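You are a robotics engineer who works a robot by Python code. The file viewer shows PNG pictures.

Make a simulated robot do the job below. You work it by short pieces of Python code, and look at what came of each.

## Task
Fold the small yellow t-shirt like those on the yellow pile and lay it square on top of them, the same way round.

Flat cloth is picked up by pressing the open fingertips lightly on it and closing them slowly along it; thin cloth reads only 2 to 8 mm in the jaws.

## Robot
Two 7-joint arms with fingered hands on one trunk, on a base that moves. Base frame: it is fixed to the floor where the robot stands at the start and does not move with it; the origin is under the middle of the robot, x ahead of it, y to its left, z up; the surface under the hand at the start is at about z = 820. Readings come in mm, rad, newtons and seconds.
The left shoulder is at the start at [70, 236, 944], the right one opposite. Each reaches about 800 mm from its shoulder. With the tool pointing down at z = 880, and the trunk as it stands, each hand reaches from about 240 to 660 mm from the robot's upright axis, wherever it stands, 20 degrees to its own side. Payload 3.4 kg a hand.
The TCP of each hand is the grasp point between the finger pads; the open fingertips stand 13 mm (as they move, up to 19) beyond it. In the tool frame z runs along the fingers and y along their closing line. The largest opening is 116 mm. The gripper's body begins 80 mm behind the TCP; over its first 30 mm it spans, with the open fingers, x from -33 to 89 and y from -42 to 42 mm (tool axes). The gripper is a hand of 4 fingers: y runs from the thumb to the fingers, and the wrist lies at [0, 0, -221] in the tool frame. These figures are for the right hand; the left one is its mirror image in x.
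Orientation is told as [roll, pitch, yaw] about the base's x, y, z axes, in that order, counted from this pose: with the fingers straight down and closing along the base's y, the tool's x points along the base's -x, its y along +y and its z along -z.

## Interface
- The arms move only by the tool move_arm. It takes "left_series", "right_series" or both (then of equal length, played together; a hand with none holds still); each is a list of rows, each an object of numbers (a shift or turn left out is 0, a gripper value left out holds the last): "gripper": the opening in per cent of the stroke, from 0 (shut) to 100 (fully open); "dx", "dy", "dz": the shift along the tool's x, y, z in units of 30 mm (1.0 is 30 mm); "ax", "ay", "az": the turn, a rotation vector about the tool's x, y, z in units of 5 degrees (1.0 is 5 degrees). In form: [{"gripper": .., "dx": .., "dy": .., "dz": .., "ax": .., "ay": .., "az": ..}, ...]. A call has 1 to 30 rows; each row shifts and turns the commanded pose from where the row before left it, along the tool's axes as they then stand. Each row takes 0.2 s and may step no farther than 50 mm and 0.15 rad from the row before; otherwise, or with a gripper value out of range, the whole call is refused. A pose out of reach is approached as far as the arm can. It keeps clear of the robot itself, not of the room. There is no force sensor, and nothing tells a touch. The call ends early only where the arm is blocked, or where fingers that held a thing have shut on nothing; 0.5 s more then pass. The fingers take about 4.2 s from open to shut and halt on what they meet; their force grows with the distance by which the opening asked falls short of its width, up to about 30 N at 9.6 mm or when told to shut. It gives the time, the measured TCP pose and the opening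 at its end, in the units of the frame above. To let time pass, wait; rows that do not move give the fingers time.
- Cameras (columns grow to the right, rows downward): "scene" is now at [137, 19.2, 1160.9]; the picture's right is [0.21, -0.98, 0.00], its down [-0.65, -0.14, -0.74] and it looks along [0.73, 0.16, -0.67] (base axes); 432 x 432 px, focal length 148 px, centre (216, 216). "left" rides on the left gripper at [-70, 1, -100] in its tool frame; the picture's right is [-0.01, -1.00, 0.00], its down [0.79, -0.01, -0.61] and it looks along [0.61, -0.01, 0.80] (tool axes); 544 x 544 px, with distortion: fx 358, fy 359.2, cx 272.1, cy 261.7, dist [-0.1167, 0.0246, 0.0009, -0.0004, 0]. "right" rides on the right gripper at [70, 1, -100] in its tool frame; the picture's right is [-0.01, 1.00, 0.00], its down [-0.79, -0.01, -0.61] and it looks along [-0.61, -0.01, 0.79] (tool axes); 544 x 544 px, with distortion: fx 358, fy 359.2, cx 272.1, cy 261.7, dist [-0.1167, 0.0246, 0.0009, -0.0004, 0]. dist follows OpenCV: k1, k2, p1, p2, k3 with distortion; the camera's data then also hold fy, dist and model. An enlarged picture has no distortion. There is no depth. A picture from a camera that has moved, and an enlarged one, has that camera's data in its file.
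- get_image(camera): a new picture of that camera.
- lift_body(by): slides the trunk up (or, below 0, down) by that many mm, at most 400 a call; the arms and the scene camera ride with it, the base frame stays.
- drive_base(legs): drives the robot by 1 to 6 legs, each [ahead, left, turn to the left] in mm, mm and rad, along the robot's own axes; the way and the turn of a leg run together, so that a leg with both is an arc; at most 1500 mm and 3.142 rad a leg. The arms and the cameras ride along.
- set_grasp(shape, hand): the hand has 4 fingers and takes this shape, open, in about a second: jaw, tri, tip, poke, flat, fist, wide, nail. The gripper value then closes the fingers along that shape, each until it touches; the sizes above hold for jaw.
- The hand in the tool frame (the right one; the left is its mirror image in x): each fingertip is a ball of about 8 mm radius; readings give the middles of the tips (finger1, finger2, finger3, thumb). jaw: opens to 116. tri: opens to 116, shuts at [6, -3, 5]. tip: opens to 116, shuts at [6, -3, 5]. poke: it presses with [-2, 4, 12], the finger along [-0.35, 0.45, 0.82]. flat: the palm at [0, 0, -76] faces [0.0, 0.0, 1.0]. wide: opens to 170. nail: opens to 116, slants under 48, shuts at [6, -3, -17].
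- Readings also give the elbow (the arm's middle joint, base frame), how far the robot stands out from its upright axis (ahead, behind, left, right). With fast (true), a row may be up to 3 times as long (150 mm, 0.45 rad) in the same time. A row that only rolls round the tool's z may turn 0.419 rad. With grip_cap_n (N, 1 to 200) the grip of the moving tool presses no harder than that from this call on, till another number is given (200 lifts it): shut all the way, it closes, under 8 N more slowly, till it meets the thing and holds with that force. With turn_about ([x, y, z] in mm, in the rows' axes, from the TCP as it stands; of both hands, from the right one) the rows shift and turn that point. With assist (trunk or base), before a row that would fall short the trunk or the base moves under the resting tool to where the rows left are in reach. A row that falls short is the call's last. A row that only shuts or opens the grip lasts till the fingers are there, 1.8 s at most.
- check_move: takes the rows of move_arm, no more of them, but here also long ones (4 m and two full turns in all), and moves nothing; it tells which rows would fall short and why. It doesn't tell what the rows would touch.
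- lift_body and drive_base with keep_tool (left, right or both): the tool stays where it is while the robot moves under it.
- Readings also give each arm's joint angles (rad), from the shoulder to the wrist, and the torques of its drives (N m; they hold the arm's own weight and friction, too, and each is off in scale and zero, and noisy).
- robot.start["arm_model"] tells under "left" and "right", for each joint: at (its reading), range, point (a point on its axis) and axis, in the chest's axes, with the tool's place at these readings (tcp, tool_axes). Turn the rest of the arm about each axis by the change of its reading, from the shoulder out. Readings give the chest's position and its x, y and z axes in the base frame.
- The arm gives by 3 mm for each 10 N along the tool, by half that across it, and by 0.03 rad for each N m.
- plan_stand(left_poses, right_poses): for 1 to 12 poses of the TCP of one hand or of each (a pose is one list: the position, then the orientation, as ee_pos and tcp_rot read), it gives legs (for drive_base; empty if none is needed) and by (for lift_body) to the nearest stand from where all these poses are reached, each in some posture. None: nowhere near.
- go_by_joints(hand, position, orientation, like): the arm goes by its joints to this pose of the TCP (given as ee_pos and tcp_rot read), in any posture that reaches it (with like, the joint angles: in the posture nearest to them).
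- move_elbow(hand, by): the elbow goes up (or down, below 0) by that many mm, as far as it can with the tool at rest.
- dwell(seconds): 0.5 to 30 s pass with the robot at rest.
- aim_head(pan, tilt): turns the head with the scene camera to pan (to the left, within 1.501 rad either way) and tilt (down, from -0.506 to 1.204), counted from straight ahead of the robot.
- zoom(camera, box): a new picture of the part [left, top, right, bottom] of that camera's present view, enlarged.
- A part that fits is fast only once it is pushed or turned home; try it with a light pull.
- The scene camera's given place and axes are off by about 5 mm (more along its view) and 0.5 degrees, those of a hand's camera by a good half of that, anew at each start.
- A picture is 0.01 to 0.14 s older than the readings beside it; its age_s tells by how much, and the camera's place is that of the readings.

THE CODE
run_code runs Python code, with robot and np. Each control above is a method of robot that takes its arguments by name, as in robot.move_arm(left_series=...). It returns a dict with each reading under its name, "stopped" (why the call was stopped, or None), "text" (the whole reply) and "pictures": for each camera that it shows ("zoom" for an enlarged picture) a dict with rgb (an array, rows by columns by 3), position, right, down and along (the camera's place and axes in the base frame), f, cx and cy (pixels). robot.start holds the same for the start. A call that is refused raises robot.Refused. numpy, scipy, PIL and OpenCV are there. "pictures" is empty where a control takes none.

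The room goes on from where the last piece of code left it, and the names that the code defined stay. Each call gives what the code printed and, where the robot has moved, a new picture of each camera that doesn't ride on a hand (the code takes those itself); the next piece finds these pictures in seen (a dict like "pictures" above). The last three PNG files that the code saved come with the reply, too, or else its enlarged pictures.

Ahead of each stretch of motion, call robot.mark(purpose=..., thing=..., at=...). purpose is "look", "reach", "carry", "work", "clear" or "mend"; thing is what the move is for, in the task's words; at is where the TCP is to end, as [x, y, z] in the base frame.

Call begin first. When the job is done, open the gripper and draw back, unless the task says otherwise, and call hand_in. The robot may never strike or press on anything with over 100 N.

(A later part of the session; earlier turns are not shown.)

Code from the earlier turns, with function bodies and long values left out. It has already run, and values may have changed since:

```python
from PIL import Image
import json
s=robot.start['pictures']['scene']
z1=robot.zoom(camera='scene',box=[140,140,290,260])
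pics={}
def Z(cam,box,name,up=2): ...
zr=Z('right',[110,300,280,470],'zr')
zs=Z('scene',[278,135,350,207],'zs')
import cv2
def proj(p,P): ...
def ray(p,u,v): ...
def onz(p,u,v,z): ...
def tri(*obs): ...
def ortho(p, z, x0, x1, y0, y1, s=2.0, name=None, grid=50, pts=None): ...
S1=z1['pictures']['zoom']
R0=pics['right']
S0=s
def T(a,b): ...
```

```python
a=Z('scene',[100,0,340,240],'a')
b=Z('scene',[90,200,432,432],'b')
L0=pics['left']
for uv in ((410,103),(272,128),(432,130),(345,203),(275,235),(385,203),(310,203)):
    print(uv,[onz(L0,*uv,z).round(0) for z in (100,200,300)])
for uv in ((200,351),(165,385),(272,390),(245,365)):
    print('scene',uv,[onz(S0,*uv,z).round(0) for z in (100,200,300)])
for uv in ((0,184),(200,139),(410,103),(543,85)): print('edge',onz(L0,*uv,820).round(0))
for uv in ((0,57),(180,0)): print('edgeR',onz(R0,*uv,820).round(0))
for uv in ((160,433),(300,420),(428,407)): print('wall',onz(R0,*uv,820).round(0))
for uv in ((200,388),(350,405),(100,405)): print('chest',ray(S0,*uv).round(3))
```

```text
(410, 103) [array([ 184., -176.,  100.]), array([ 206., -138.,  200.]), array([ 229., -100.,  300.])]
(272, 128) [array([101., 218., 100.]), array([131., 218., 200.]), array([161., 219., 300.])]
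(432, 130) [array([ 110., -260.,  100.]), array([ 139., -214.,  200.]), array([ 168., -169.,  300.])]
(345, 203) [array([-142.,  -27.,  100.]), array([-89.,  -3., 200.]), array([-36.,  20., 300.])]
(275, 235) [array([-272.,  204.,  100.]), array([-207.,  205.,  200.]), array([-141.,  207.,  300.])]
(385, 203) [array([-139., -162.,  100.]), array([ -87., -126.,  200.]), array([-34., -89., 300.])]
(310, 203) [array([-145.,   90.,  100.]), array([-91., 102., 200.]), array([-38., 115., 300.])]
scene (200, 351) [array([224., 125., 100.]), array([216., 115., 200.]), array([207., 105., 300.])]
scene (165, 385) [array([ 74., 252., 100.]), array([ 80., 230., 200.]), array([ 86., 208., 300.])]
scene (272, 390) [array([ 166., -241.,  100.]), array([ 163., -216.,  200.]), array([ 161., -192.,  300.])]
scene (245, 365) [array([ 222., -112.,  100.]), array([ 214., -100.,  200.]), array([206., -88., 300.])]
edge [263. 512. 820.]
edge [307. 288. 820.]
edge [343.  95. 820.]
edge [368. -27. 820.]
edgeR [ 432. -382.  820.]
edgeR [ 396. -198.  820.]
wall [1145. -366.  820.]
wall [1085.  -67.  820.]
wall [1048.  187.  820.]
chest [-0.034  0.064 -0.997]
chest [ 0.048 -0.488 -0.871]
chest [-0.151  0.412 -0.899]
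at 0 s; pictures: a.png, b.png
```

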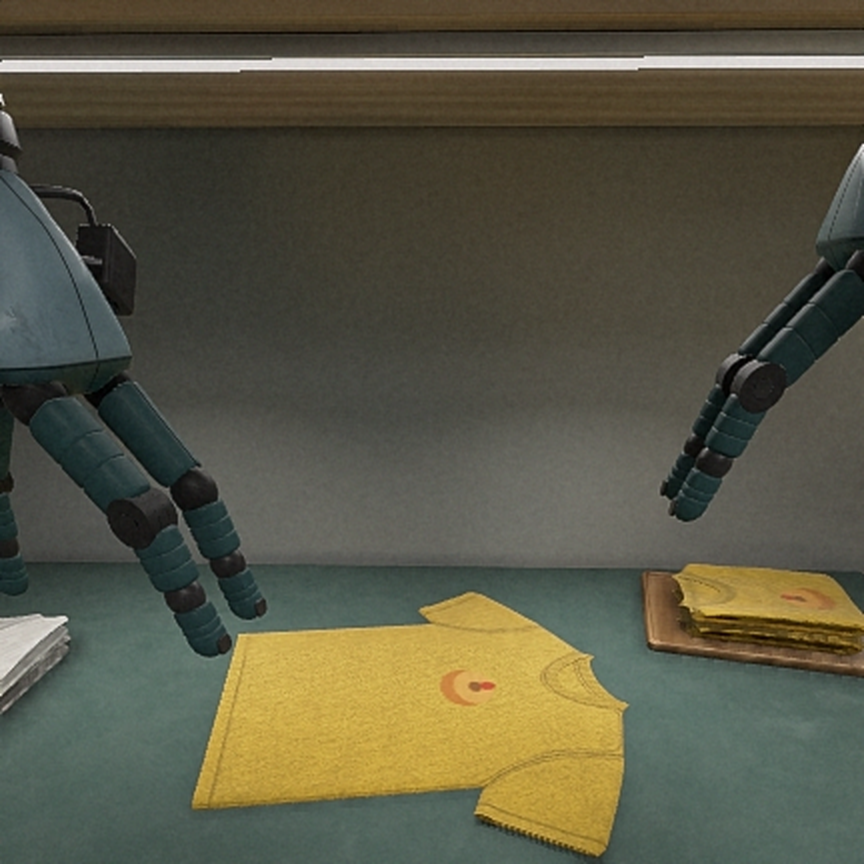

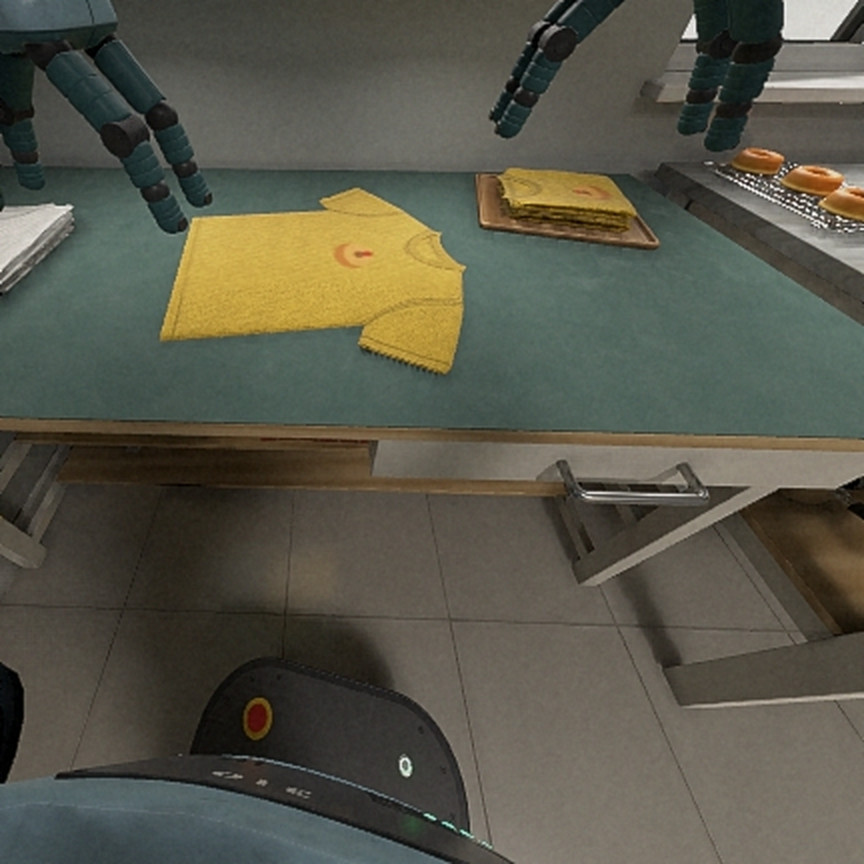

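```python
from scipy.spatial.transform import Rotation as Rot, Slerp
from scipy.optimize import least_squares
np.set_printoptions(suppress=True,precision=2,linewidth=160)
AM=robot.start['arm_model']
RD=np.diag([-1.,1,-1])
def rpy2R(r): return Rot.from_euler('xyz',r).as_matrix()@RD
def R2rpy(R): return Rot.from_matrix(R@RD).as_euler('xyz')
def rv(v): return Rot.from_rotvec(np.asarray(v,float)).as_matrix()
def Rz(a): return rv([0,0,a])
def fk(h,q):
    m=AM[h]; R=np.eye(3); t=np.zeros(3); pts=[]; axs=[]
    for i in range(7):
        p=np.array(m['point'][i]); a=np.array(m['axis'][i]); a=a/np.linalg.norm(a)
        pts.append(R@p+t); axs.append(R@a)
        Ri=rv(a*(q[i]-m['at'][i])); t=R@(p-Ri@p)+t; R=R@Ri
    return R@np.array(m['tcp'])+t, R@np.array(m['tool_axes']).T, np.array(pts), np.array(axs)
def ik(h,p,R,q0,iters=60,wmid=0.02):
    lo,hi=np.array(AM[h]['range']).T; lo=lo+0.03; hi=hi-0.03
    q=np.clip(np.array(q0,float),lo,hi); mid=(lo+hi)/2
    for it in range(iters):
        P,Q,pts,axs=fk(h,q)
        e=np.r_[(p-P)/300,Rot.from_matrix(R@Q.T).as_rotvec()]
        J=np.r_[np.cross(axs,P-pts).T/300,axs.T]
        x=(q-mid)/((hi-lo)/2); g=-wmid*x**7*4
        act=np.ones(7)
        for _ in range(3):
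            Ja=J*act; Jp=Ja.T@np.linalg.inv(Ja@Ja.T+1e-3*np.eye(6))
            dq=Jp@e+((np.eye(7)-Jp@Ja)@(g*act))*(it<iters-10)
            bad=((q+dq<lo)&(q<=lo+1e-6))|((q+dq>hi)&(q>=hi-1e-6))
            if not (bad&(act>0)).any(): break
            act[bad]=0
        n=np.abs(dq).max()
        if n>0.2: dq*=0.2/n
        q=np.clip(q+dq,lo,hi)
        if n<2e-4: break
    P,Q,pts,axs=fk(h,q)
    return q,np.linalg.norm(p-P),Rot.from_matrix(R@Q.T).magnitude(),pts
def chestT(stand): # x,y,heading,z
    R=Rz(stand[2]); return np.array([stand[0],stand[1],stand[3]])+R@np.array([9.,0,0]),R
def sim(h,poses,stand,q0,verbose=1):
    c,Rc=chestT(stand); q=q0; out=[]
    for p,R in poses:
        q,e,er,pts=ik(h,Rc.T@(p-c),Rc.T@R,q); out.append((q,e,er,pts@Rc.T+c))
    if verbose:
        for (p,R),(q,e,er,pts) in list(zip(poses,out))[::verbose]: print(h[0],p.round(0),q.round(2),'err',round(e),round(er,2),'elb',pts[3].round(0))
    return out
def interp(a,b,n):
    sl=Slerp([0,1],Rot.from_matrix([a[1],b[1]]))
    return [(a[0]+(b[0]-a[0])*t,sl(t).as_matrix()) for t in np.arange(1,n+1)/n]
def ori(yaw,tilt=0.,dirn=0.):
    # yaw about z; fingers then lean toward horizontal direction dirn by tilt
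    ax=np.array([np.sin(dirn),-np.cos(dirn),0.]); return rv(ax*tilt)@Rz(yaw)@RD
TA=np.array([0.982,0.189,0]); TB=np.array([-0.189,0.982,0])
O=np.array([580.5,342.5,0]); th=np.arctan2(0.327,0.945)
ev=np.array([np.cos(th),np.sin(th),0]); eu=np.array([np.sin(th),-np.cos(th),0]); ez=np.array([0,0,1.])
def SP(u,v,z): return O+u*eu+v*ev+z*ez
for n,q in dict(hn=(421,287),hf=(740,398),cn=(676,-103),cf=(781,-67),sn1=(468,40),sn2=(441,-65),an=(504,38),shn=(577,-92),sf1=(865,176),sf2=(945,110),af=(824,150),shf=(855,5)).items():
    d=np.r_[q,0]-O; print(n,round(d@eu),round(d@ev))
st=robot.start
cur={h:(np.array(st[h+'_ee_pos']),rpy2R(st[h+'_tcp_rot'])) for h in ('left','right')}
D=np.radians
for zt,dist in ((1200,610),):
    c=SP(213,92-dist,0); stand=(c[0],c[1],th,zt); print('stand',stand)
    for h,u,yaw in (('left',25,th+D(90)),('left',25,th-D(90)),('right',402,th-D(90))):
        p0=(np.array([c[0],c[1],0])+Rz(th)@cur[h][0],Rz(th)@cur[h][1])
        W=[p0,(SP(u,92,838),ori(yaw)),(SP(u,110,1000),ori(yaw,D(40),th)),(SP(u,160,1190),ori(yaw,D(75),th)),(SP(u,-40,1000),ori(yaw,D(55),th)),(SP(u,-220,845),ori(yaw,D(35),th))]
        P=[p0]
        for a,b in zip(W,W[1:]): P+=interp(a,b,6)
        sim(h,P,stand,AM[h]['at'],6); print()
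```

```text
hn 0 -169
hf 0 169
cn 452 -55
cf 453 56
sn1 249 -205
sn2 339 -265
an 263 -172
shn 409 -145
sf1 250 214
sf2 339 268
af 262 167
shf 409 149
stand (np.float64(160.63134290982907), np.float64(-28.179525727138724), np.float64(0.33313526174889474), 1200)
l [ 418.  294. 1055.] [ 2.15  1.19 -1.9   2.33 -1.27  1.59 -0.46] err 0 0.0 elb [ 182.  486. 1263.]
l [676. 349. 838.] [ 1.34  0.34 -1.65  0.8  -1.62  1.31  0.48] err 0 0.0 elb [ 382.  364. 1138.]
l [ 693.  355. 1000.] [ 1.58  0.82 -1.67  1.76 -2.2   1.1   1.12] err 0 0.0 elb [ 294.  458. 1199.]
l [ 740.  371. 1190.] [ 1.84  0.86 -1.75  1.85 -2.67  0.99  1.42] err 0 0.0 elb [ 278.  461. 1249.]
l [ 551.  306. 1000.] [ 1.62  1.13 -1.94  2.48 -2.8   1.3   1.64] err 6 0.0 elb [ 214.  488. 1198.]
l [381. 247. 845.] [ 1.6   0.57 -2.54  2.48 -2.83  1.45  2.31] err 37 0.08 elb [ 339.  425. 1183.]

l [ 418.  294. 1055.] [ 2.15  1.19 -1.9   2.33 -1.27  1.59 -0.46] err 0 0.0 elb [ 182.  486. 1263.]
l [676. 349. 838.] [ 1.35  0.34 -1.66  0.81 -1.61  1.31 -2.66] err 0 0.0 elb [ 382.  365. 1139.]
l [ 693.  355. 1000.] [ 1.63  0.81 -1.74  1.76 -2.18  1.08 -2.  ] err 0 0.0 elb [ 295.  457. 1209.]
l [ 740.  371. 1190.] [ 1.87  0.85 -1.79  1.85 -2.66  0.98 -1.7 ] err 0 0.0 elb [ 278.  460. 1254.]
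l [ 551.  306. 1000.] [ 1.64  1.12 -1.96  2.48 -2.8   1.29 -1.49] err 6 0.0 elb [ 215.  488. 1200.]
l [381. 247. 845.] [ 1.6   0.57 -2.54  2.48 -2.83  1.45 -0.83] err 37 0.08 elb [ 339.  425. 1183.]

r [ 645.   16. 1088.] [ 2.22  0.53 -2.05  1.68 -1.03  1.42  2.54] err 0 0.0 elb [ 543. -270. 1341.]
r [799.  -7. 838.] [ 1.33  0.02 -2.54  0.06 -0.5   1.32  2.97] err 32 0.19 elb [ 554. -131. 1114.]
r [ 816.   -1. 1000.] [ 1.59  0.02 -2.54  0.06 -0.47  1.1   2.97] err 123 0.31 elb [ 566. -126. 1182.]
r [ 863.   15. 1190.] [ 1.82  0.   -2.54  0.06 -0.44  0.72  2.97] err 158 0.28 elb [ 561. -124. 1246.]
r [ 674.  -50. 1000.] [ 1.6   0.02 -2.54  0.06 -0.46  1.17  2.97] err 259 0.6 elb [ 566. -125. 1185.]
r [ 504. -109.  845.] [ 1.06  0.01 -2.54  0.06 -0.45  1.06  2.97] err 309 0.68 elb [ 521. -139. 1046.]
at 0 s; pictures: none, as the robot has not moved
```

```python
for zt,dist in ((1240,600),(1280,585)):
    c=SP(213,92-dist,0); stand=(c[0],c[1],th,zt); print('stand',np.array(stand), c@TA, c@TB)
    for h,u,yaw in (('left',25,th+D(90)),('right',402,th+D(90))):
        p0=(np.array([c[0],c[1],0])+Rz(th)@cur[h][0],Rz(th)@cur[h][1])
        W=[p0,(SP(u,92,834),ori(yaw)),(SP(u,110,1000),ori(yaw,D(40),th)),(SP(u,180,1190),ori(yaw,D(75),th)),(SP(u,-20,1000),ori(yaw,D(45),th)),(SP(u,-190,845),ori(yaw,D(25),th))]
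        P=[p0]
        for a,b in zip(W,W[1:]): P+=interp(a,b,6)
        sim(h,P,stand,AM[h]['at'],6); print()
for u,v in ((0,-190),(430,-190),(0,180),(402,180),(339,180)): print(u,v,SP(u,v,0)@TA,SP(u,v,0)@TB)
print(robot.plan_stand(left_poses=[list(SP(25,92,834))+list(R2rpy(ori(th+D(90))))],right_poses=[list(SP(402,92,834))+list(R2rpy(ori(th+D(90))))]))
```

```text
stand [ 170.08  -24.91    0.33 1240.  ] 162.31220603526728 -56.60649529580709
l [ 427.  297. 1055.] [ 2.04  1.2  -1.93  2.36 -1.39  1.52 -0.45] err 0 0.0 elb [ 194.  492. 1288.]
l [676. 349. 834.] [ 1.25  0.32 -1.62  0.76 -1.68  1.25  0.47] err 0 0.0 elb [ 388.  361. 1154.]
l [ 693.  355. 1000.] [ 1.5   0.83 -1.7   1.78 -2.31  1.06  1.19] err 0 0.0 elb [ 300.  462. 1222.]
l [ 759.  378. 1190.] [ 1.76  0.84 -1.78  1.82 -2.78  0.96  1.5 ] err 0 0.0 elb [ 296.  463. 1273.]
l [ 570.  312. 1000.] [ 1.44  1.1  -1.77  2.37 -2.63  1.25  1.5 ] err 0 0.0 elb [ 229.  489. 1216.]
l [409. 257. 845.] [ 1.58  0.88 -2.51  2.46 -2.83  1.18  2.02] err 0 0.0 elb [ 278.  473. 1219.]

r [ 654.   19. 1088.] [ 2.15  0.54 -2.07  1.73 -1.1   1.35  2.58] err 0 0.0 elb [ 562. -266. 1365.]
r [799.  -7. 834.] [ 1.26  0.32 -1.65  0.77 -1.66  1.24  0.47] err 0 0.0 elb [ 580. -195. 1156.]
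r [ 816.   -1. 1000.] [ 1.5   0.83 -1.7   1.78 -2.31  1.06  1.19] err 0 0.0 elb [ 574. -328. 1222.]
r [ 882.   21. 1190.] [ 1.76  0.84 -1.78  1.82 -2.78  0.96  1.5 ] err 0 0.0 elb [ 571. -332. 1273.]
r [ 693.  -44. 1000.] [ 1.44  1.1  -1.77  2.37 -2.63  1.26  1.5 ] err 0 0.0 elb [ 535. -394. 1216.]
r [ 532. -100.  845.] [ 1.58  0.88 -2.51  2.46 -2.83  1.19  2.01] err 0 0.0 elb [ 562. -352. 1218.]

stand [ 184.26  -20.      0.33 1280.  ] 177.15944252563372 -54.46881112850581
l [ 441.  302. 1055.] [ 1.92  1.21 -1.95  2.37 -1.52  1.45 -0.43] err 0 0.0 elb [ 212.  499. 1312.]
l [676. 349. 834.] [ 1.17  0.31 -1.61  0.75 -1.73  1.18  0.48] err 0 0.0 elb [ 395.  362. 1174.]
l [ 693.  355. 1000.] [ 1.42  0.84 -1.73  1.81 -2.42  1.03  1.27] err 0 0.0 elb [ 309.  468. 1245.]
l [ 759.  378. 1190.] [ 2.25  0.57 -2.51  1.88 -2.83  0.86  2.14] err 2 0.01 elb [ 326.  419. 1413.]
l [ 570.  312. 1000.] [ 1.33  1.09 -1.81  2.36 -2.8   1.24  1.57] err 0 0.0 elb [ 241.  492. 1238.]
l [409. 257. 845.] [ 1.5   0.73 -2.54  2.35 -2.83  1.17  2.13] err 9 0.05 elb [ 326.  458. 1243.]

r [ 669.   24. 1088.] [ 2.07  0.54 -2.09  1.75 -1.17  1.28  2.61] err 0 0.0 elb [ 585. -258. 1387.]
r [799.  -7. 834.] [ 1.18  0.31 -1.64  0.76 -1.7   1.17  0.48] err 0 0.0 elb [ 587. -191. 1176.]
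r [ 816.   -1. 1000.] [ 1.42  0.84 -1.73  1.81 -2.42  1.03  1.27] err 0 0.0 elb [ 585. -327. 1245.]
r [ 882.   21. 1190.] [ 2.25  0.57 -2.51  1.88 -2.83  0.86  2.14] err 2 0.01 elb [ 568. -279. 1413.]
r [ 693.  -44. 1000.] [ 1.33  1.09 -1.82  2.36 -2.8   1.24  1.57] err 0 0.0 elb [ 546. -389. 1238.]
r [ 532. -100.  845.] [ 1.5   0.73 -2.54  2.35 -2.83  1.17  2.13] err 9 0.05 elb [ 591. -310. 1242.]

0 -190 446.7185044553581 199.54316721418385
430 -190 507.9987839179948 -226.07761217632142
0 180 812.9503378843975 252.27271000761536
402 180 870.2402735680718 -145.63322793420582
339 180 861.2620000654064 -83.27483467466669
{'stopped': None, 'text': 'legs: [[300.0, 75.0, 0.0]]\nby: 100.0', 'legs': [[300.0, 75.0, 0.0]], 'by': 100.0, 'pictures': {}}
at 0 s; pictures: scene
```

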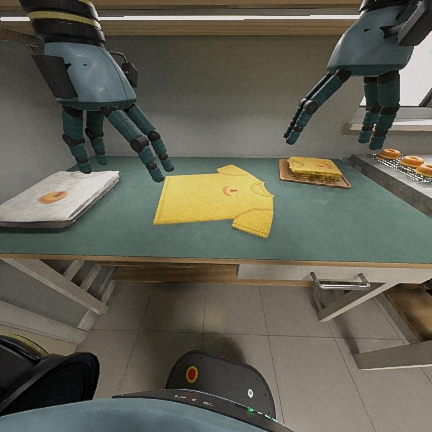

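```python
H=('left','right')
def upd(r):
    global st
    st=r
    return r
def show(r=None,tips=False):
    r=r or st
    print('t',r['clock'],'stopped',r['stopped'],'base',r['robot x, y, heading'],'chest',r['chest position'])
    for h in H:
        print(h,np.array(r[h+'_ee_pos']),np.round(r[h+'_tcp_rot'],3).tolist(),'gap',r[h+'_finger_gap'],'q',np.array(r[h+'_joint angles']),'elb',r[h+'_elbow'])
        if tips: print('   tips',r[h+'_fingertips'],'tq',r[h+'_joint torques'])
robot.mark(purpose='reach',thing='small yellow t-shirt',at=SP(402,92,834).round(0).tolist())
r=upd(robot.lift_body(by=275,keep_tool='both')); show(); print(r['text'][:300])
S2=robot.get_image(camera='scene')['pictures']['scene']
print({k:v for k,v in S2.items() if k!='rgb'})
a=Z('scene',[90,0,342,252],'a')
```

```text
t 4.4 stopped None base [-7.1, 1.4, -0.0] chest [3.0, 0.7, 1216.8]
left [ 348.   219.9 1054.1] [0.0, 0.003, 0.002] gap 115.8 q [ 2.58  1.04 -2.42  2.33 -1.18  1.33 -0.53] elb [171.1, 462.0, 1337.0]
right [ 472.3 -117.5 1086.9] [-0.002, 0.003, 0.002] gap 115.8 q [ 2.38  0.41 -2.31  1.69 -0.85  1.24  2.44] elb [263.0, -327.0, 1390.0]
clock: 4.4
left_ee_pos: [348.0, 219.9, 1054.1]
left_tcp_rot: [0.0, 0.003, 0.002]
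left_finger_gap: 115.8
left_shape: jaw
left_fingertips: [[-18.8, 65.2, 4.2], [19.3, 66.6, 4.5], [19.1, -66.3, 5.0], [-19.5, -65.8, 4.8]]
left_joint angles: [2.58, 1.037, -2.417, 2.328, -1.178, 1.335, -0.534]
left_joint 
{'position': array([ 137.9,   19.3, 1433.3]), 'right': array([ 0.21, -0.98,  0.  ]), 'down': array([-0.65, -0.14, -0.74]), 'along': array([ 0.73,  0.16, -0.67]), 'f': 148.2, 'cx': 216.0, 'cy': 216.0, 'age_s': 0.089}
at 4 s; pictures: scene, a.png
```

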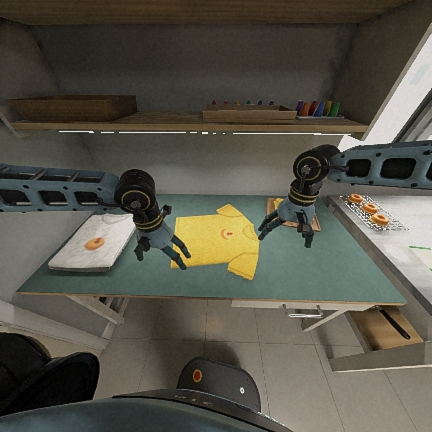

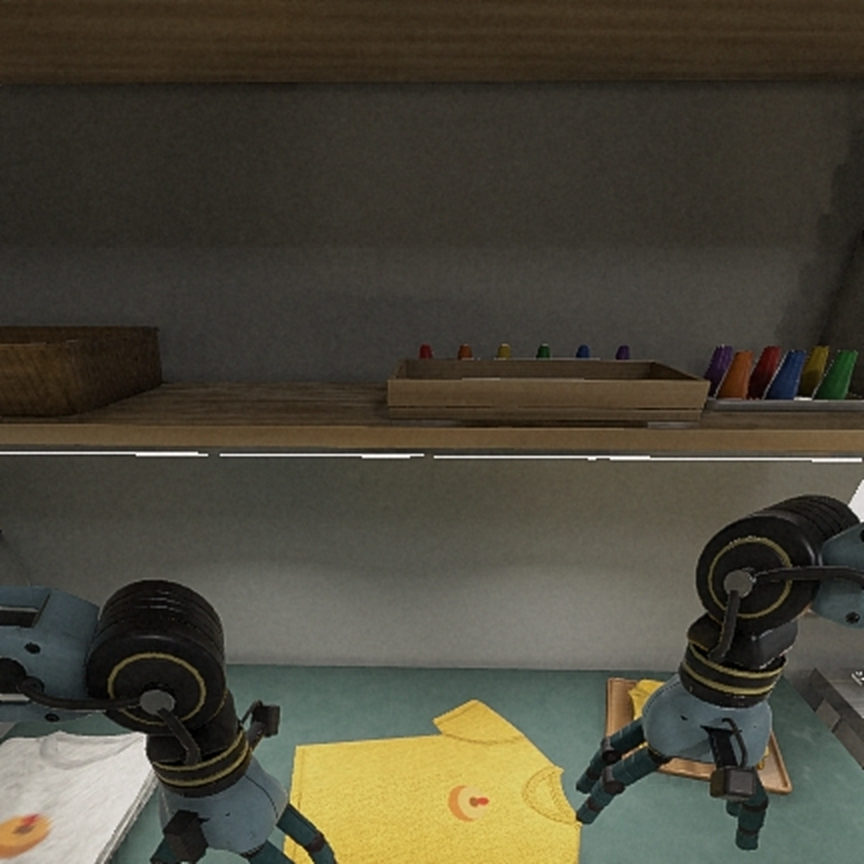

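```python
def meas(h,r=None):
    r=r or st; return (np.array(r[h+'_ee_pos'],float),rpy2R(r[h+'_tcp_rot']))
cmd={h:meas(h) for h in H}
def sync():
    for h in H: cmd[h]=meas(h)
def mkrows(h,poses,grips=None):
    p,R=cmd[h]; rows=[]
    for i,(p1,R1) in enumerate(poses):
        d=R.T@(p1-p); w=Rot.from_matrix(R.T@R1).as_rotvec()
        assert np.linalg.norm(d)<=49.9 and np.linalg.norm(w)<=0.1495,(h,i,np.linalg.norm(d),np.linalg.norm(w))
        row=dict(zip(('dx','dy','dz','ax','ay','az'),map(float,np.r_[d/30,w/D(5)])))
        if grips is not None and grips[i] is not None: row['gripper']=float(np.clip(grips[i]/116*100,0,100))
        rows.append(row); p,R=p1,R1
    return rows
def args(P,G=None):
    return {h+'_series':mkrows(h,P[h],None if G is None else G.get(h)) for h in P}
def check(P,G=None):
    r=robot.check_move(**args(P,G)); print('check:',r['text'][:700]); return r
def go(P,G=None,**kw):
    r=upd(robot.move_arm(**args(P,G),**kw))
    for h in P: cmd[h]=P[h][-1]
    if r['stopped']: print('STOPPED',r['stopped'])
    for h in P:
        m=meas(h); print(h,'res',(m[0]-cmd[h][0]).round(1),'rot',Rot.from_matrix(m[1]@cmd[h][1].T).as_rotvec().round(3).tolist(),'gap',r[h+'_finger_gap'])
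    return r
from scipy.interpolate import PchipInterpolator, CubicSpline
def ease(n,k=0.3):
    t=(np.arange(n)+.5)/n; v=np.minimum(1,np.minimum(t,1-t)/k+0.12); s=np.cumsum(v); return s/s[-1]
def path(W,n,knots=None,k=0.3):
    # smooth path through waypoints W (list of (p,R)), n rows
    if knots is None:
        d=[max(np.linalg.norm(b[0]-a[0])/50,Rot.from_matrix(a[1].T@b[1]).magnitude()/0.15,1e-3) for a,b in zip(W,W[1:])]
        knots=np.r_[0,np.cumsum(d)]
    knots=np.array(knots,float)/knots[-1]
    f=PchipInterpolator(knots,np.array([w[0] for w in W])); sl=Slerp(knots,Rot.from_matrix([w[1] for w in W]))
    return [(f(t),sl(min(t,1.0)).as_matrix()) for t in ease(n,k)]
def base(): return np.array(st['robot x, y, heading'],float)
def leg_to(x,y,hd):
    b=base(); d=Rz(-b[2])[:2,:2]@(np.array([x,y])-b[:2]); t=hd-b[2]
    V=np.eye(2) if abs(t)<1e-4 else np.array([[np.sin(t),-(1-np.cos(t))],[1-np.cos(t),np.sin(t)]])/t
    v=np.linalg.solve(V,d); return [float(v[0]),float(v[1]),float(t)]
def to_now(pose,stand):
    b=base(); Rr=Rz(b[2]-stand[2]); return (Rr@(pose[0]-np.r_[stand[:2],0])+np.r_[b[:2],0],Rr@pose[1])
def cams(names=H,save=True):
    out={}
    for c in names:
        out[c]=robot.get_image(camera=c)['pictures'][c]
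    if save:
        Image.fromarray(np.hstack([out[c]['rgb'] for c in names if c!='scene'])).save('hands.png')
    return out
U1={'left':31,'right':392}; V1=94
c=SP(211,V1-600,0); stand1=np.array([c[0],c[1],th]); Y1=th+D(90)
P={h:path([cmd[h],to_now((SP(U1[h],V1-15,915),ori(Y1)),stand1)],16) for h in H}
G={h:list(np.linspace(116,50,15)[1:])+[50,50] for h in H}
print([P[h][-1][0] for h in H],leg_to(*stand1))
check(P,G)
```

```text
[array([577.9, 181.4, 915. ]), array([ 577.9, -179.6,  915. ])] [172.80593155508063, -53.263790956848354, 0.33313526174889474]
check: every row is in reach
left fingertips at the last pose, as now bent (base frame): [[511.0, 200.0, 912.0], [511.0, 162.0, 912.0], [643.0, 162.0, 912.0], [643.0, 200.0, 912.0]]
right fingertips at the last pose, as now bent (base frame): [[511.0, -198.0, 911.0], [511.0, -160.0, 911.0], [643.0, -161.0, 912.0], [643.0, -199.0, 911.0]]
at 4 s; pictures: scene
```

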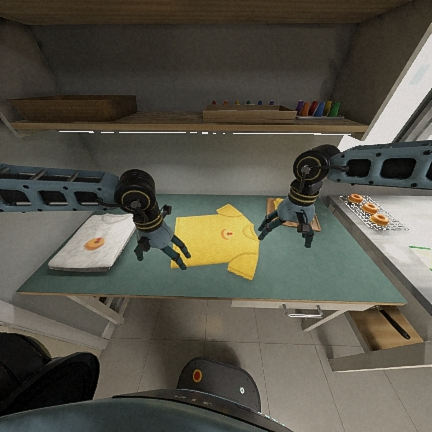

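```python
robot.mark(purpose='reach',thing='small yellow t-shirt',at=SP(392,V1,838).round(0).tolist())
go(P,G); show(tips=True)
C0=cams(save=False)
r=upd(robot.drive_base(legs=[leg_to(*stand1)])); sync(); show(tips=True); print(stand1)
C1=cams()
```

```text
left res [-0.5 -0.2  1.1] rot [0.002, 0.003, -0.002] gap 49.7
right res [-1.1 -0.1  1.7] rot [0.002, 0.002, 0.0] gap 50.0
t 9.0 stopped None base [-7.1, 1.4, -0.0] chest [4.5, 0.1, 1220.3]
left [577.4 181.2 916.1] [0.003, -0.002, 1.569] gap 49.7 q [ 1.74  0.42 -2.16  1.17 -1.2   1.17  0.62] elb [329.0, 325.0, 1248.0]
   tips [[-18.9, 32.6, 4.4], [19.2, 33.4, 5.5], [18.7, -32.6, 3.9], [-19.4, -34.4, 4.3]] tq [14.79, 0.2, 4.48, -1.37, -0.1, -0.07, 0.07]
right [ 576.8 -179.7  916.7] [0.002, -0.002, 1.571] gap 50.0 q [ 1.73  0.43 -2.14  1.18 -1.22  1.18  0.64] elb [328.0, -327.0, 1247.0]
   tips [[19.1, 33.0, 4.7], [-18.3, 32.7, 5.5], [-19.3, -32.8, 5.6], [18.5, -33.1, 3.8]] tq [22.88, -0.68, 3.14, -2.03, 0.11, 0.15, 0.08]
t 11.4 stopped None base [174.0, -22.4, 0.34] chest [178.8, -22.6, 1220.3]
left [658.6 339.  916.9] [-0.002, -0.002, 1.909] gap 49.7 q [ 1.74  0.42 -2.16  1.18 -1.21  1.17  0.63] elb [376.0, 393.0, 1249.0]
   tips [[-18.9, 32.6, 4.4], [19.2, 33.4, 5.5], [18.7, -32.6, 3.9], [-19.4, -34.4, 4.3]] tq [13.73, -0.83, 4.7, -1.56, 0.03, 0.04, 0.01]
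right [778.8  -0.7 917.2] [0.0, -0.002, 1.909] gap 50.0 q [ 1.73  0.42 -2.14  1.17 -1.22  1.18  0.64] elb [594.0, -222.0, 1247.0]
   tips [[19.1, 33.0, 4.7], [-18.3, 32.7, 5.5], [-19.3, -32.8, 5.6], [18.5, -33.1, 3.8]] tq [22.15, -1.59, 3.45, -1.94, 0.16, 0.19, 0.1]
[171.32 -22.37   0.33]
at 11 s; pictures: scene, hands.png
```

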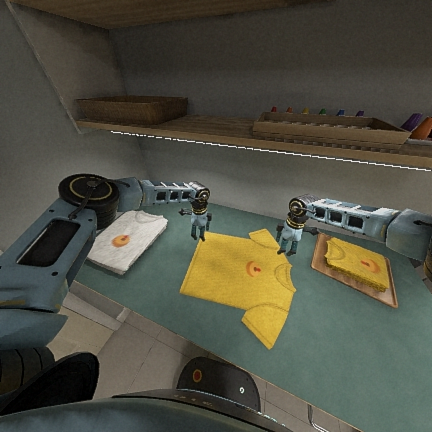

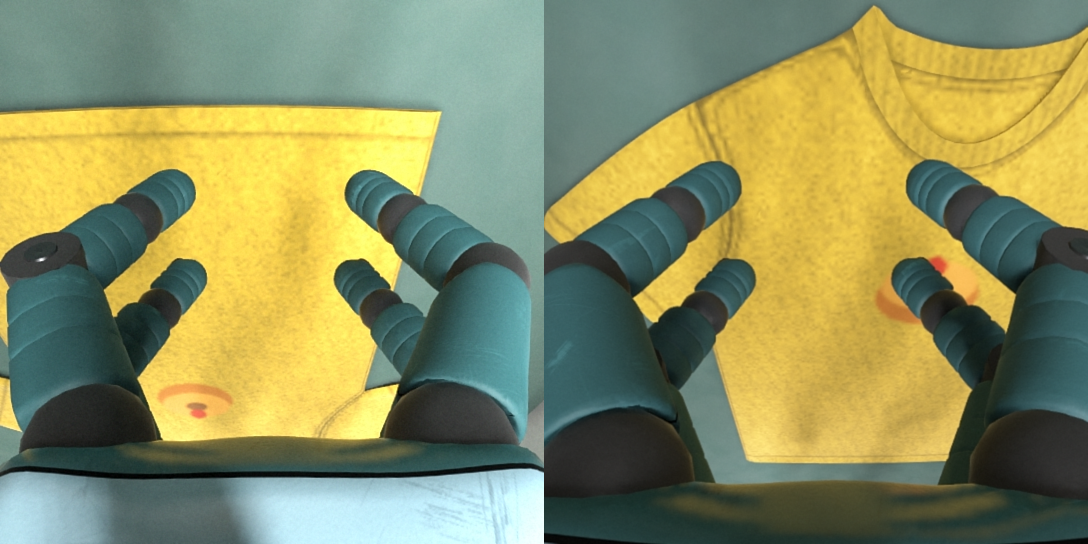

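```python
def orthoS(p,z,u0,u1,v0,v1,s=2.0,name=None,grid=50,pts=None,ret_grid=False):
    # right = +u, up = +v (shirt frame)
    Hh=int((v1-v0)*s); W=int((u1-u0)*s)
    Uu=u0+(np.arange(W)+.5)/s; Vv=v1-(np.arange(Hh)+.5)/s
    P=O+Uu[None,:,None]*eu+Vv[:,None,None]*ev+z*ez
    uv=proj(p,P).astype(np.float32)-0.5
    im=cv2.remap(np.ascontiguousarray(p['rgb']),uv[...,0],uv[...,1],cv2.INTER_CUBIC); raw=im.copy()
    if grid:
        ov=im.copy()
        for g in range(int(np.ceil(v0/grid))*grid,int(v1)+1,grid):
            r=int((v1-g)*s); cv2.line(ov,(0,r),(W,r),(255,255,255),1)
            for I in (im,ov): cv2.putText(I,str(g),(2,r-2),0,0.45,(255,255,255),1)
        for g in range(int(np.ceil(u0/grid))*grid,int(u1)+1,grid):
            c=int((g-u0)*s); cv2.line(ov,(c,0),(c,Hh),(255,255,255),1)
            for I in (im,ov): cv2.putText(I,str(g),(c+2,12),0,0.45,(255,255,255),1)
        im=cv2.addWeighted(ov,0.35,im,0.65,0)
    if pts is not None:
        for q in pts: cv2.circle(im,(int((q[0]-u0)*s),int((v1-q[1])*s)),4,(255,0,0),-1)
    if name: Image.fromarray(im).save(name+'.png')
    return im if ret_grid else raw
def UV(P): d=np.asarray(P)-O; return np.array([d@eu,d@ev,d[2]])
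def cherry(p):
    im=p['rgb'].astype(float); m=(im[...,0]>1.9*im[...,1])&(im[...,0]>170)
    n,lab,stt,cen=cv2.connectedComponentsWithStats(m.astype(np.uint8))
    return [(cen[i]+.5,stt[i,4]) for i in range(1,n) if stt[i,4]>5]
for n,p in (('L1',C1['left']),('R1',C1['right']),('L0',C0['left']),('R0b',C0['right']),('R0',R0)): print(n,cherry(p))
X,e=tri((C1['left'],441,112),(C1['right'],203,461)); print('far hem',UV(X),e)
im1=orthoS(C1['left'],824,-30,250,-50,220,2,ret_grid=True); im2=orthoS(C1['right'],824,220,480,-50,220,2,ret_grid=True)
Image.fromarray(np.hstack([im1,im2])).save('o1.png')
Image.fromarray(np.hstack([C0[c]['rgb'] for c in H])).save('h0.png')
```

```text
L1 [(array([198.86, 413.64]), np.int32(59))]
R1 [(array([395.01, 264.38]), np.int32(148))]
L0 []
R0b [(array([170.69, 392.61]), np.int32(37))]
R0 [(array([410.89, 260.59]), np.int32(69)), (array([154. , 394.5]), np.int32(10))]
far hem [  3.14 160.96 828.26] [0.8, 0.8]
at 11 s; pictures: o1.png, h0.png
```

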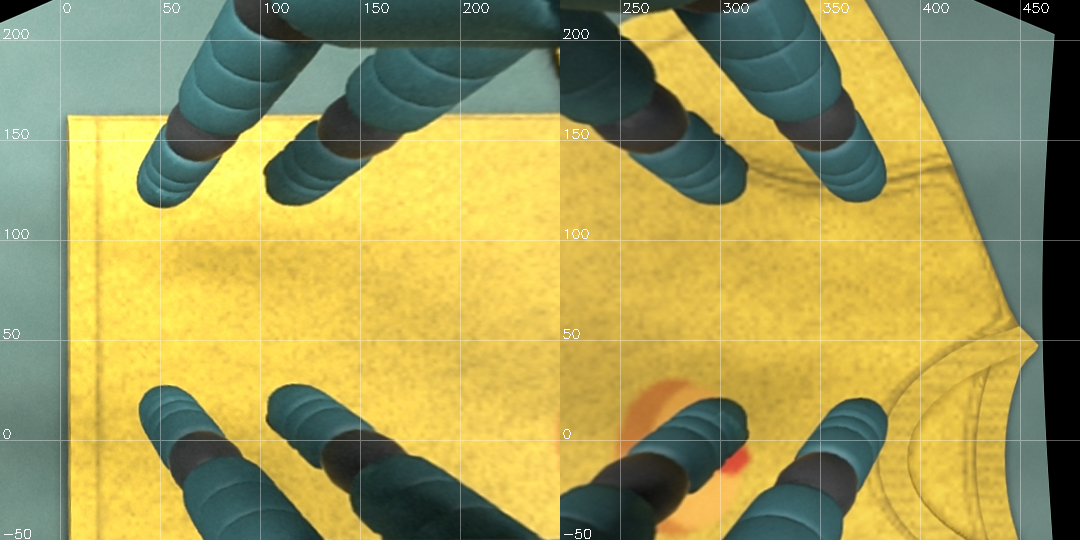

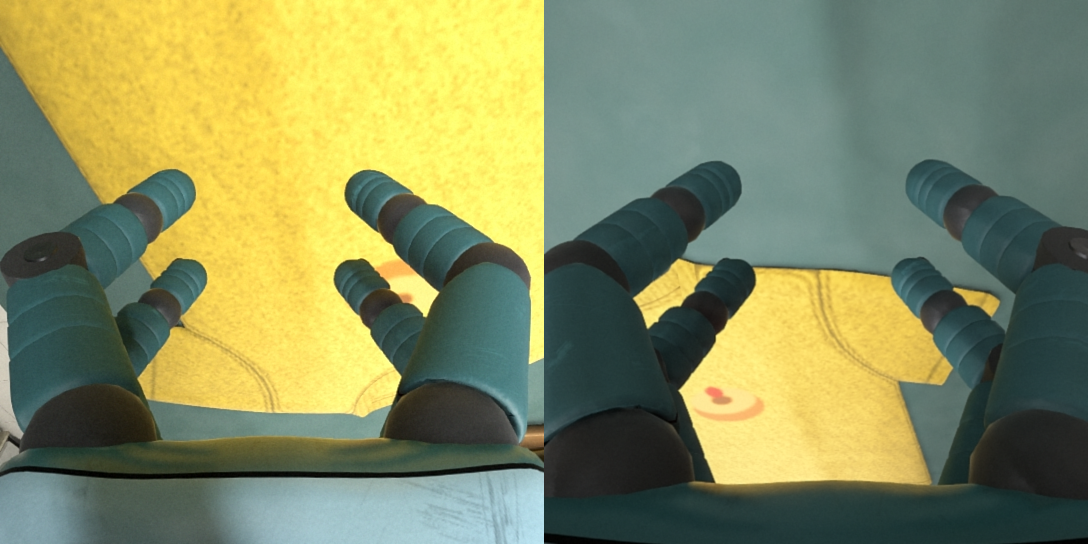

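```python
obs=[(C1['left'],198.86,413.64),(C1['right'],395.01,264.38),(C0['right'],170.69,392.61),(R0,410.89,260.59)]
print(UV(tri(*obs)[0]),tri(*obs)[1])
for i in range(4):
    for j in range(i): X,e=tri(obs[i],obs[j]); print(i,j,UV(X),e)
print('near armpit',[ (UV(x[0]),x[1]) for x in [tri((C0['left'],181,325),(C0['right'],898-544,381)), tri((C0['left'],181,325),(R0,430,123))]])
print('near sleeve corner',UV(onz(R0,441,85,824)),UV(onz(R0,336,52,824)),UV(onz(C0['right'],943-544,385,824)))
# where the fingertips fall in the hand pictures
for h in H:
    p,R=meas(h); T_=np.array(st[h+'_fingertips'])@R.T+p
    im=C1[h]['rgb'].copy()
    for t in T_:
        uv=proj(C1[h],t); rad=358*8/np.linalg.norm(t-C1[h]['position'])
        cv2.circle(im,tuple(int(x) for x in uv),int(rad),(255,0,0),1)
    Image.fromarray(im).resize((816,816)).save(h+'.png')
```

```text
[303.98  -3.99 825.81] [4.9, 8.4, 0.8, 5.5]
1 0 [308.63  -5.79 822.75] [5.5, 5.5]
2 0 [301.08  -0.1  824.25] [1.0, 1.0]
2 1 [312.21  -8.75 831.13] [1.2, 1.2]
3 0 [299.07   0.89 825.62] [0.4, 0.4]
3 1 [305.36  -7.85 829.72] [6.1, 6.1]
3 2 [298.37   1.69 822.7 ] [1.0, 1.0]
near armpit [(array([ 260.25, -171.8 ,  822.76]), [2.1, 2.1]), (array([ 258.34, -169.49,  823.8 ]), [1.2, 1.2])]
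near sleeve corner [ 242.68 -204.88  824.  ] [ 333.71 -264.25  824.  ] [ 237.15 -213.62  824.  ]
at 11 s; pictures: left.png, right.png
```

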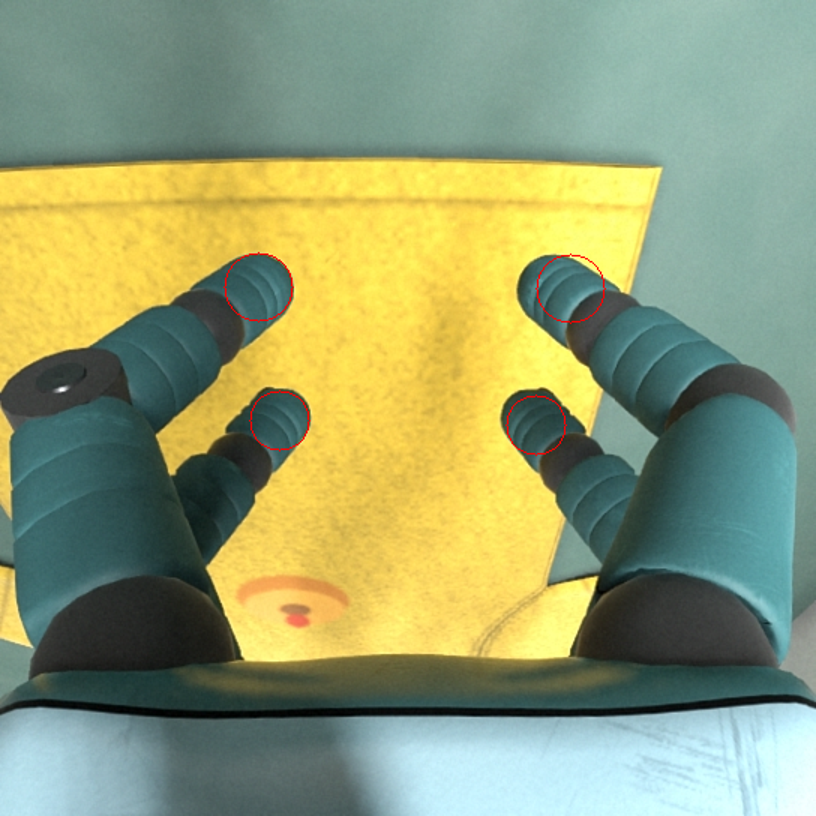

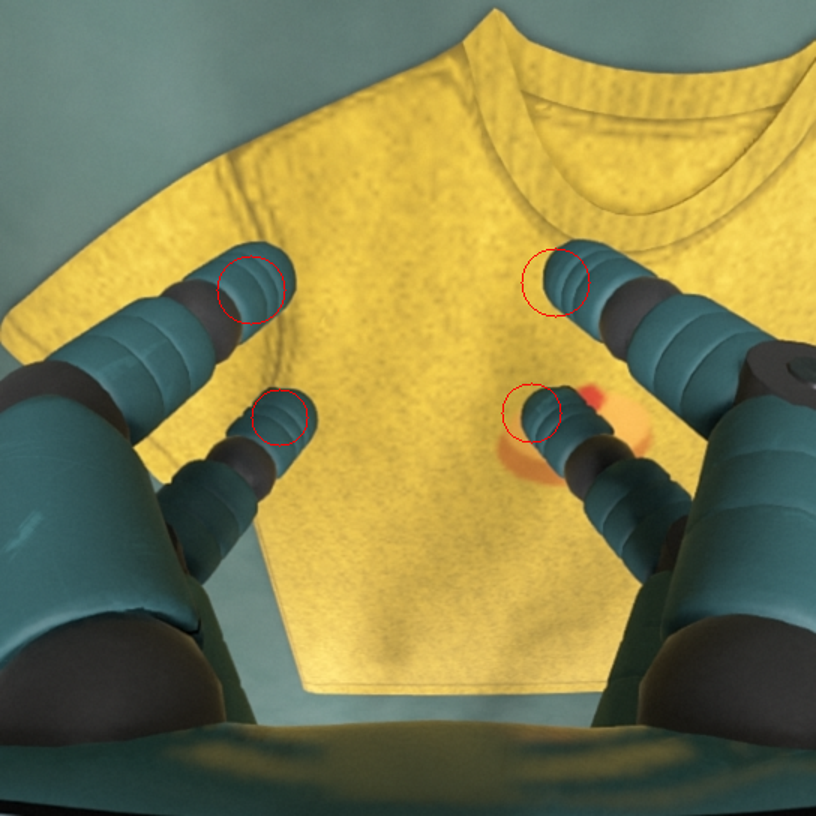

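```python
U1={'left':34,'right':392}; V1=90
P={h:path([cmd[h],(SP(U1[h],V1,860),ori(Y1)),(SP(U1[h],V1,835),ori(Y1))],7,k=0.45) for h in H}
go(P); show(tips=True)
C2=cams()
```

```text
left res [ 0.6 -0.1  0.3] rot [0.002, 0.001, 0.004] gap 50.0
right res [0.9 0.1 0.2] rot [0.003, 0.003, 0.005] gap 50.0
t 13.4 stopped None base [174.0, -22.4, 0.34] chest [179.4, -22.6, 1220.3]
left [677.3 339.7 835.3] [0.0, -0.002, 1.908] gap 50.0 q [ 1.51  0.27 -2.15  0.86 -1.21  1.09  0.51] elb [399.0, 359.0, 1189.0]
   tips [[-19.5, 32.9, 4.1], [19.5, 33.3, 3.9], [18.7, -32.6, 3.9], [-19.4, -34.4, 4.3]] tq [13.27, 0.08, 2.86, -1.52, -0.09, 0.14, 0.02]
right [794.6   1.6 835.2] [0.002, -0.004, 1.909] gap 50.0 q [ 1.51  0.3  -2.13  0.89 -1.22  1.09  0.52] elb [591.0, -189.0, 1189.0]
   tips [[19.1, 33.0, 4.7], [-18.3, 32.7, 5.5], [-19.3, -32.8, 5.6], [18.5, -33.1, 3.8]] tq [22.19, -1.07, 1.87, -1.91, 0.07, 0.32, 0.05]
at 14 s; pictures: scene, hands.png
```

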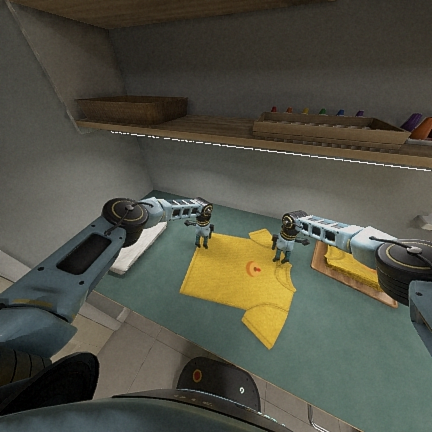

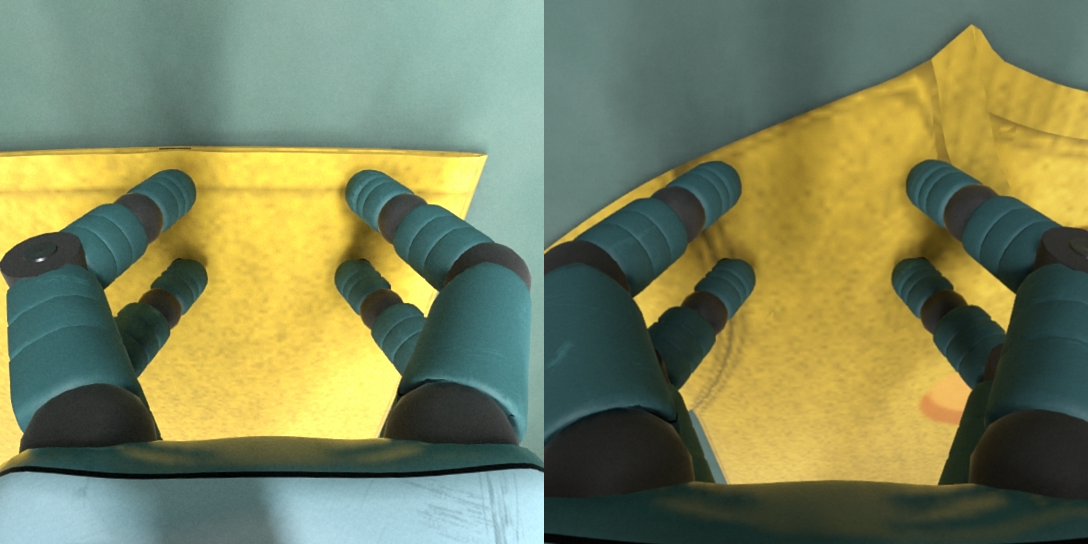

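```python
P={h:[(SP(U1[h],V1,832),ori(Y1))] for h in H}
go(P); show(tips=True)
C2=cams()
```

```text
left res [ 0.6 -0.1  2.9] rot [0.002, 0.001, 0.004] gap 50.0
right res [0.4 0.1 2.5] rot [0.003, 0.003, 0.005] gap 50.0
t 14.3 stopped None base [174.1, -22.4, 0.34] chest [177.9, -23.3, 1220.5]
left [677.3 339.7 834.9] [0.0, -0.002, 1.908] gap 50.0 q [ 1.5   0.27 -2.14  0.84 -1.2   1.1   0.5 ] elb [400.0, 357.0, 1187.0]
   tips [[-18.6, 33.0, 5.2], [18.6, 33.0, 5.1], [18.7, -32.6, 3.9], [-19.4, -34.4, 4.3]] tq [9.89, 0.33, 1.3, -0.85, -0.17, 0.23, 0.0]
right [794.1   1.6 834.5] [0.002, -0.004, 1.909] gap 50.0 q [ 1.5   0.3  -2.13  0.87 -1.22  1.09  0.51] elb [591.0, -188.0, 1187.0]
   tips [[19.3, 31.8, 3.4], [-18.8, 31.7, 4.2], [-19.4, -33.0, 3.4], [18.5, -33.1, 3.8]] tq [17.79, -1.13, 1.26, -1.08, 0.03, 0.45, 0.11]
at 14 s; pictures: scene, hands.png
```

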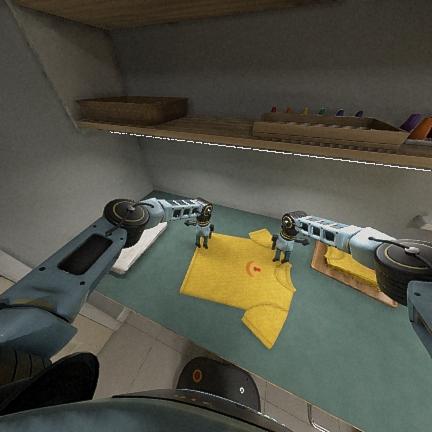

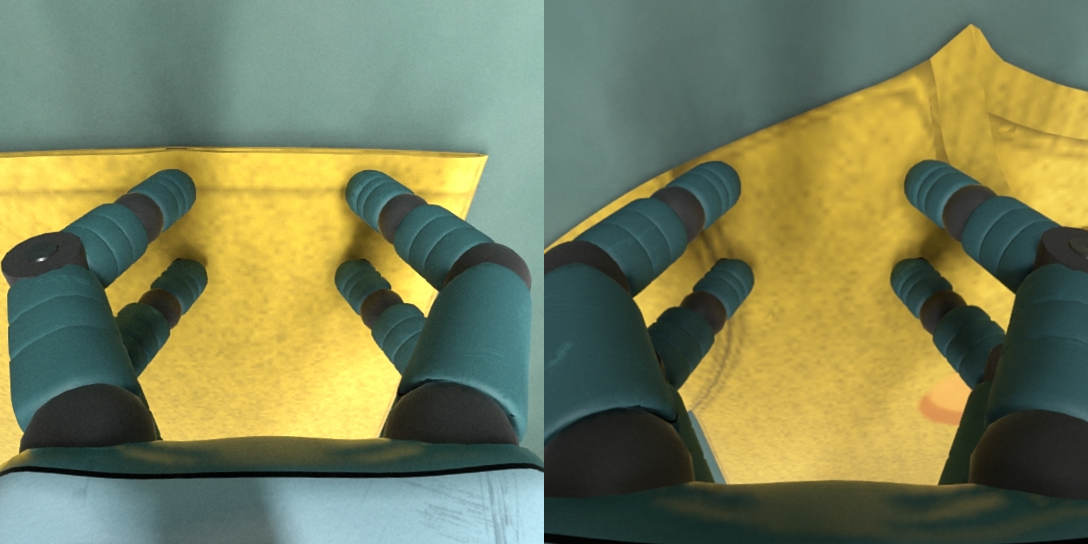

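```python
robot.mark(purpose='work',thing='small yellow t-shirt',at=SP(392,V1,832).round(0).tolist())
n=14
P={h:[cmd[h]]*n for h in H}; G={h:list(np.linspace(50,0,13)[1:])+[0,0] for h in H}
go(P,G); show(tips=True)
C3=cams()
```

```text
left res [ 0.6 -0.1  1.1] rot [0.003, -0.001, 0.004] gap 12.2
right res [ 0.6 -0.3  0.9] rot [0.002, 0.001, -0.003] gap 12.6
t 19.9 stopped None base [174.0, -22.5, 0.34] chest [178.5, -22.9, 1220.3]
left [677.3 339.7 833.1] [-0.002, -0.002, 1.908] gap 12.2 q [ 1.5   0.27 -2.14  0.84 -1.21  1.09  0.51] elb [399.0, 357.0, 1186.0]
   tips [[-19.0, 6.2, 0.3], [19.1, 7.4, 1.5], [18.8, -8.1, 1.5], [-17.3, -9.0, 1.5]] tq [12.28, 0.01, 2.36, -1.05, -0.05, 0.04, 0.03]
right [794.3   1.2 832.9] [0.0, -0.002, 1.901] gap 12.6 q [ 1.5   0.3  -2.13  0.88 -1.22  1.09  0.52] elb [591.0, -188.0, 1187.0]
   tips [[19.4, 4.5, 0.9], [-18.9, 7.0, 1.4], [-18.4, -7.7, 2.2], [17.9, -10.1, 1.6]] tq [21.41, -1.06, 1.78, -1.53, -0.02, 0.17, 0.12]
at 20 s; pictures: scene, hands.png
```

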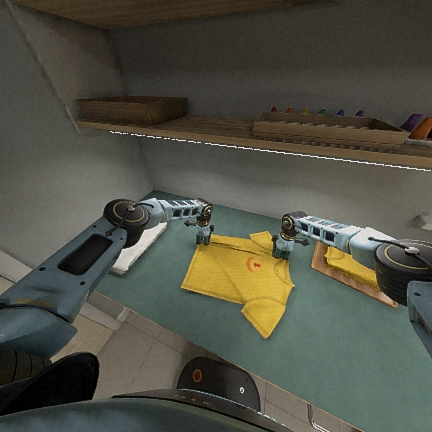

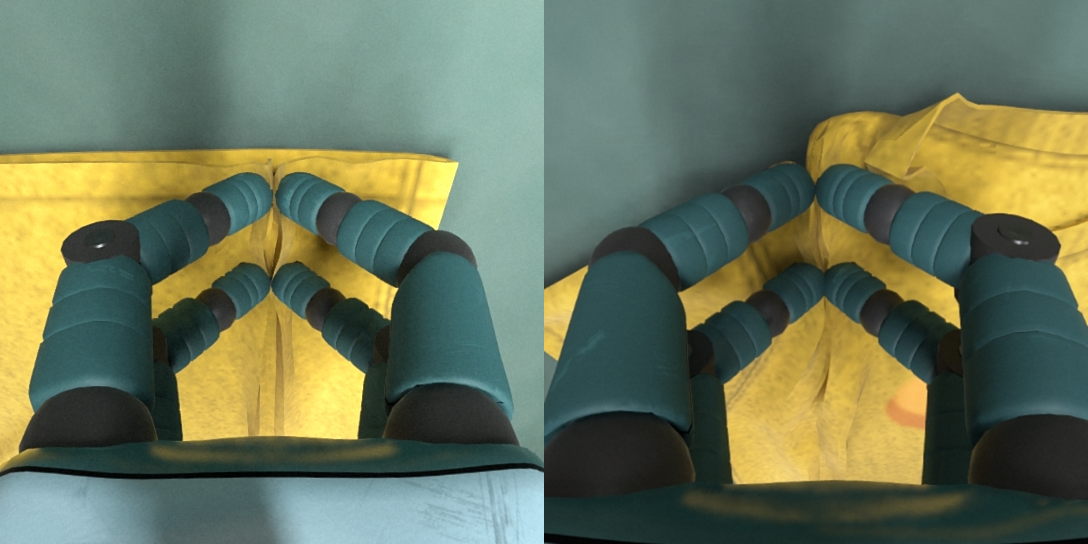

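```python
a=Z('left',[200,110,360,270],'a')
b=Z('right',[200,70,440,310],'b')
c=Z('left',[330,100,490,260],'c')
```

```text
at 20 s; pictures: a.png, b.png, c.png
```

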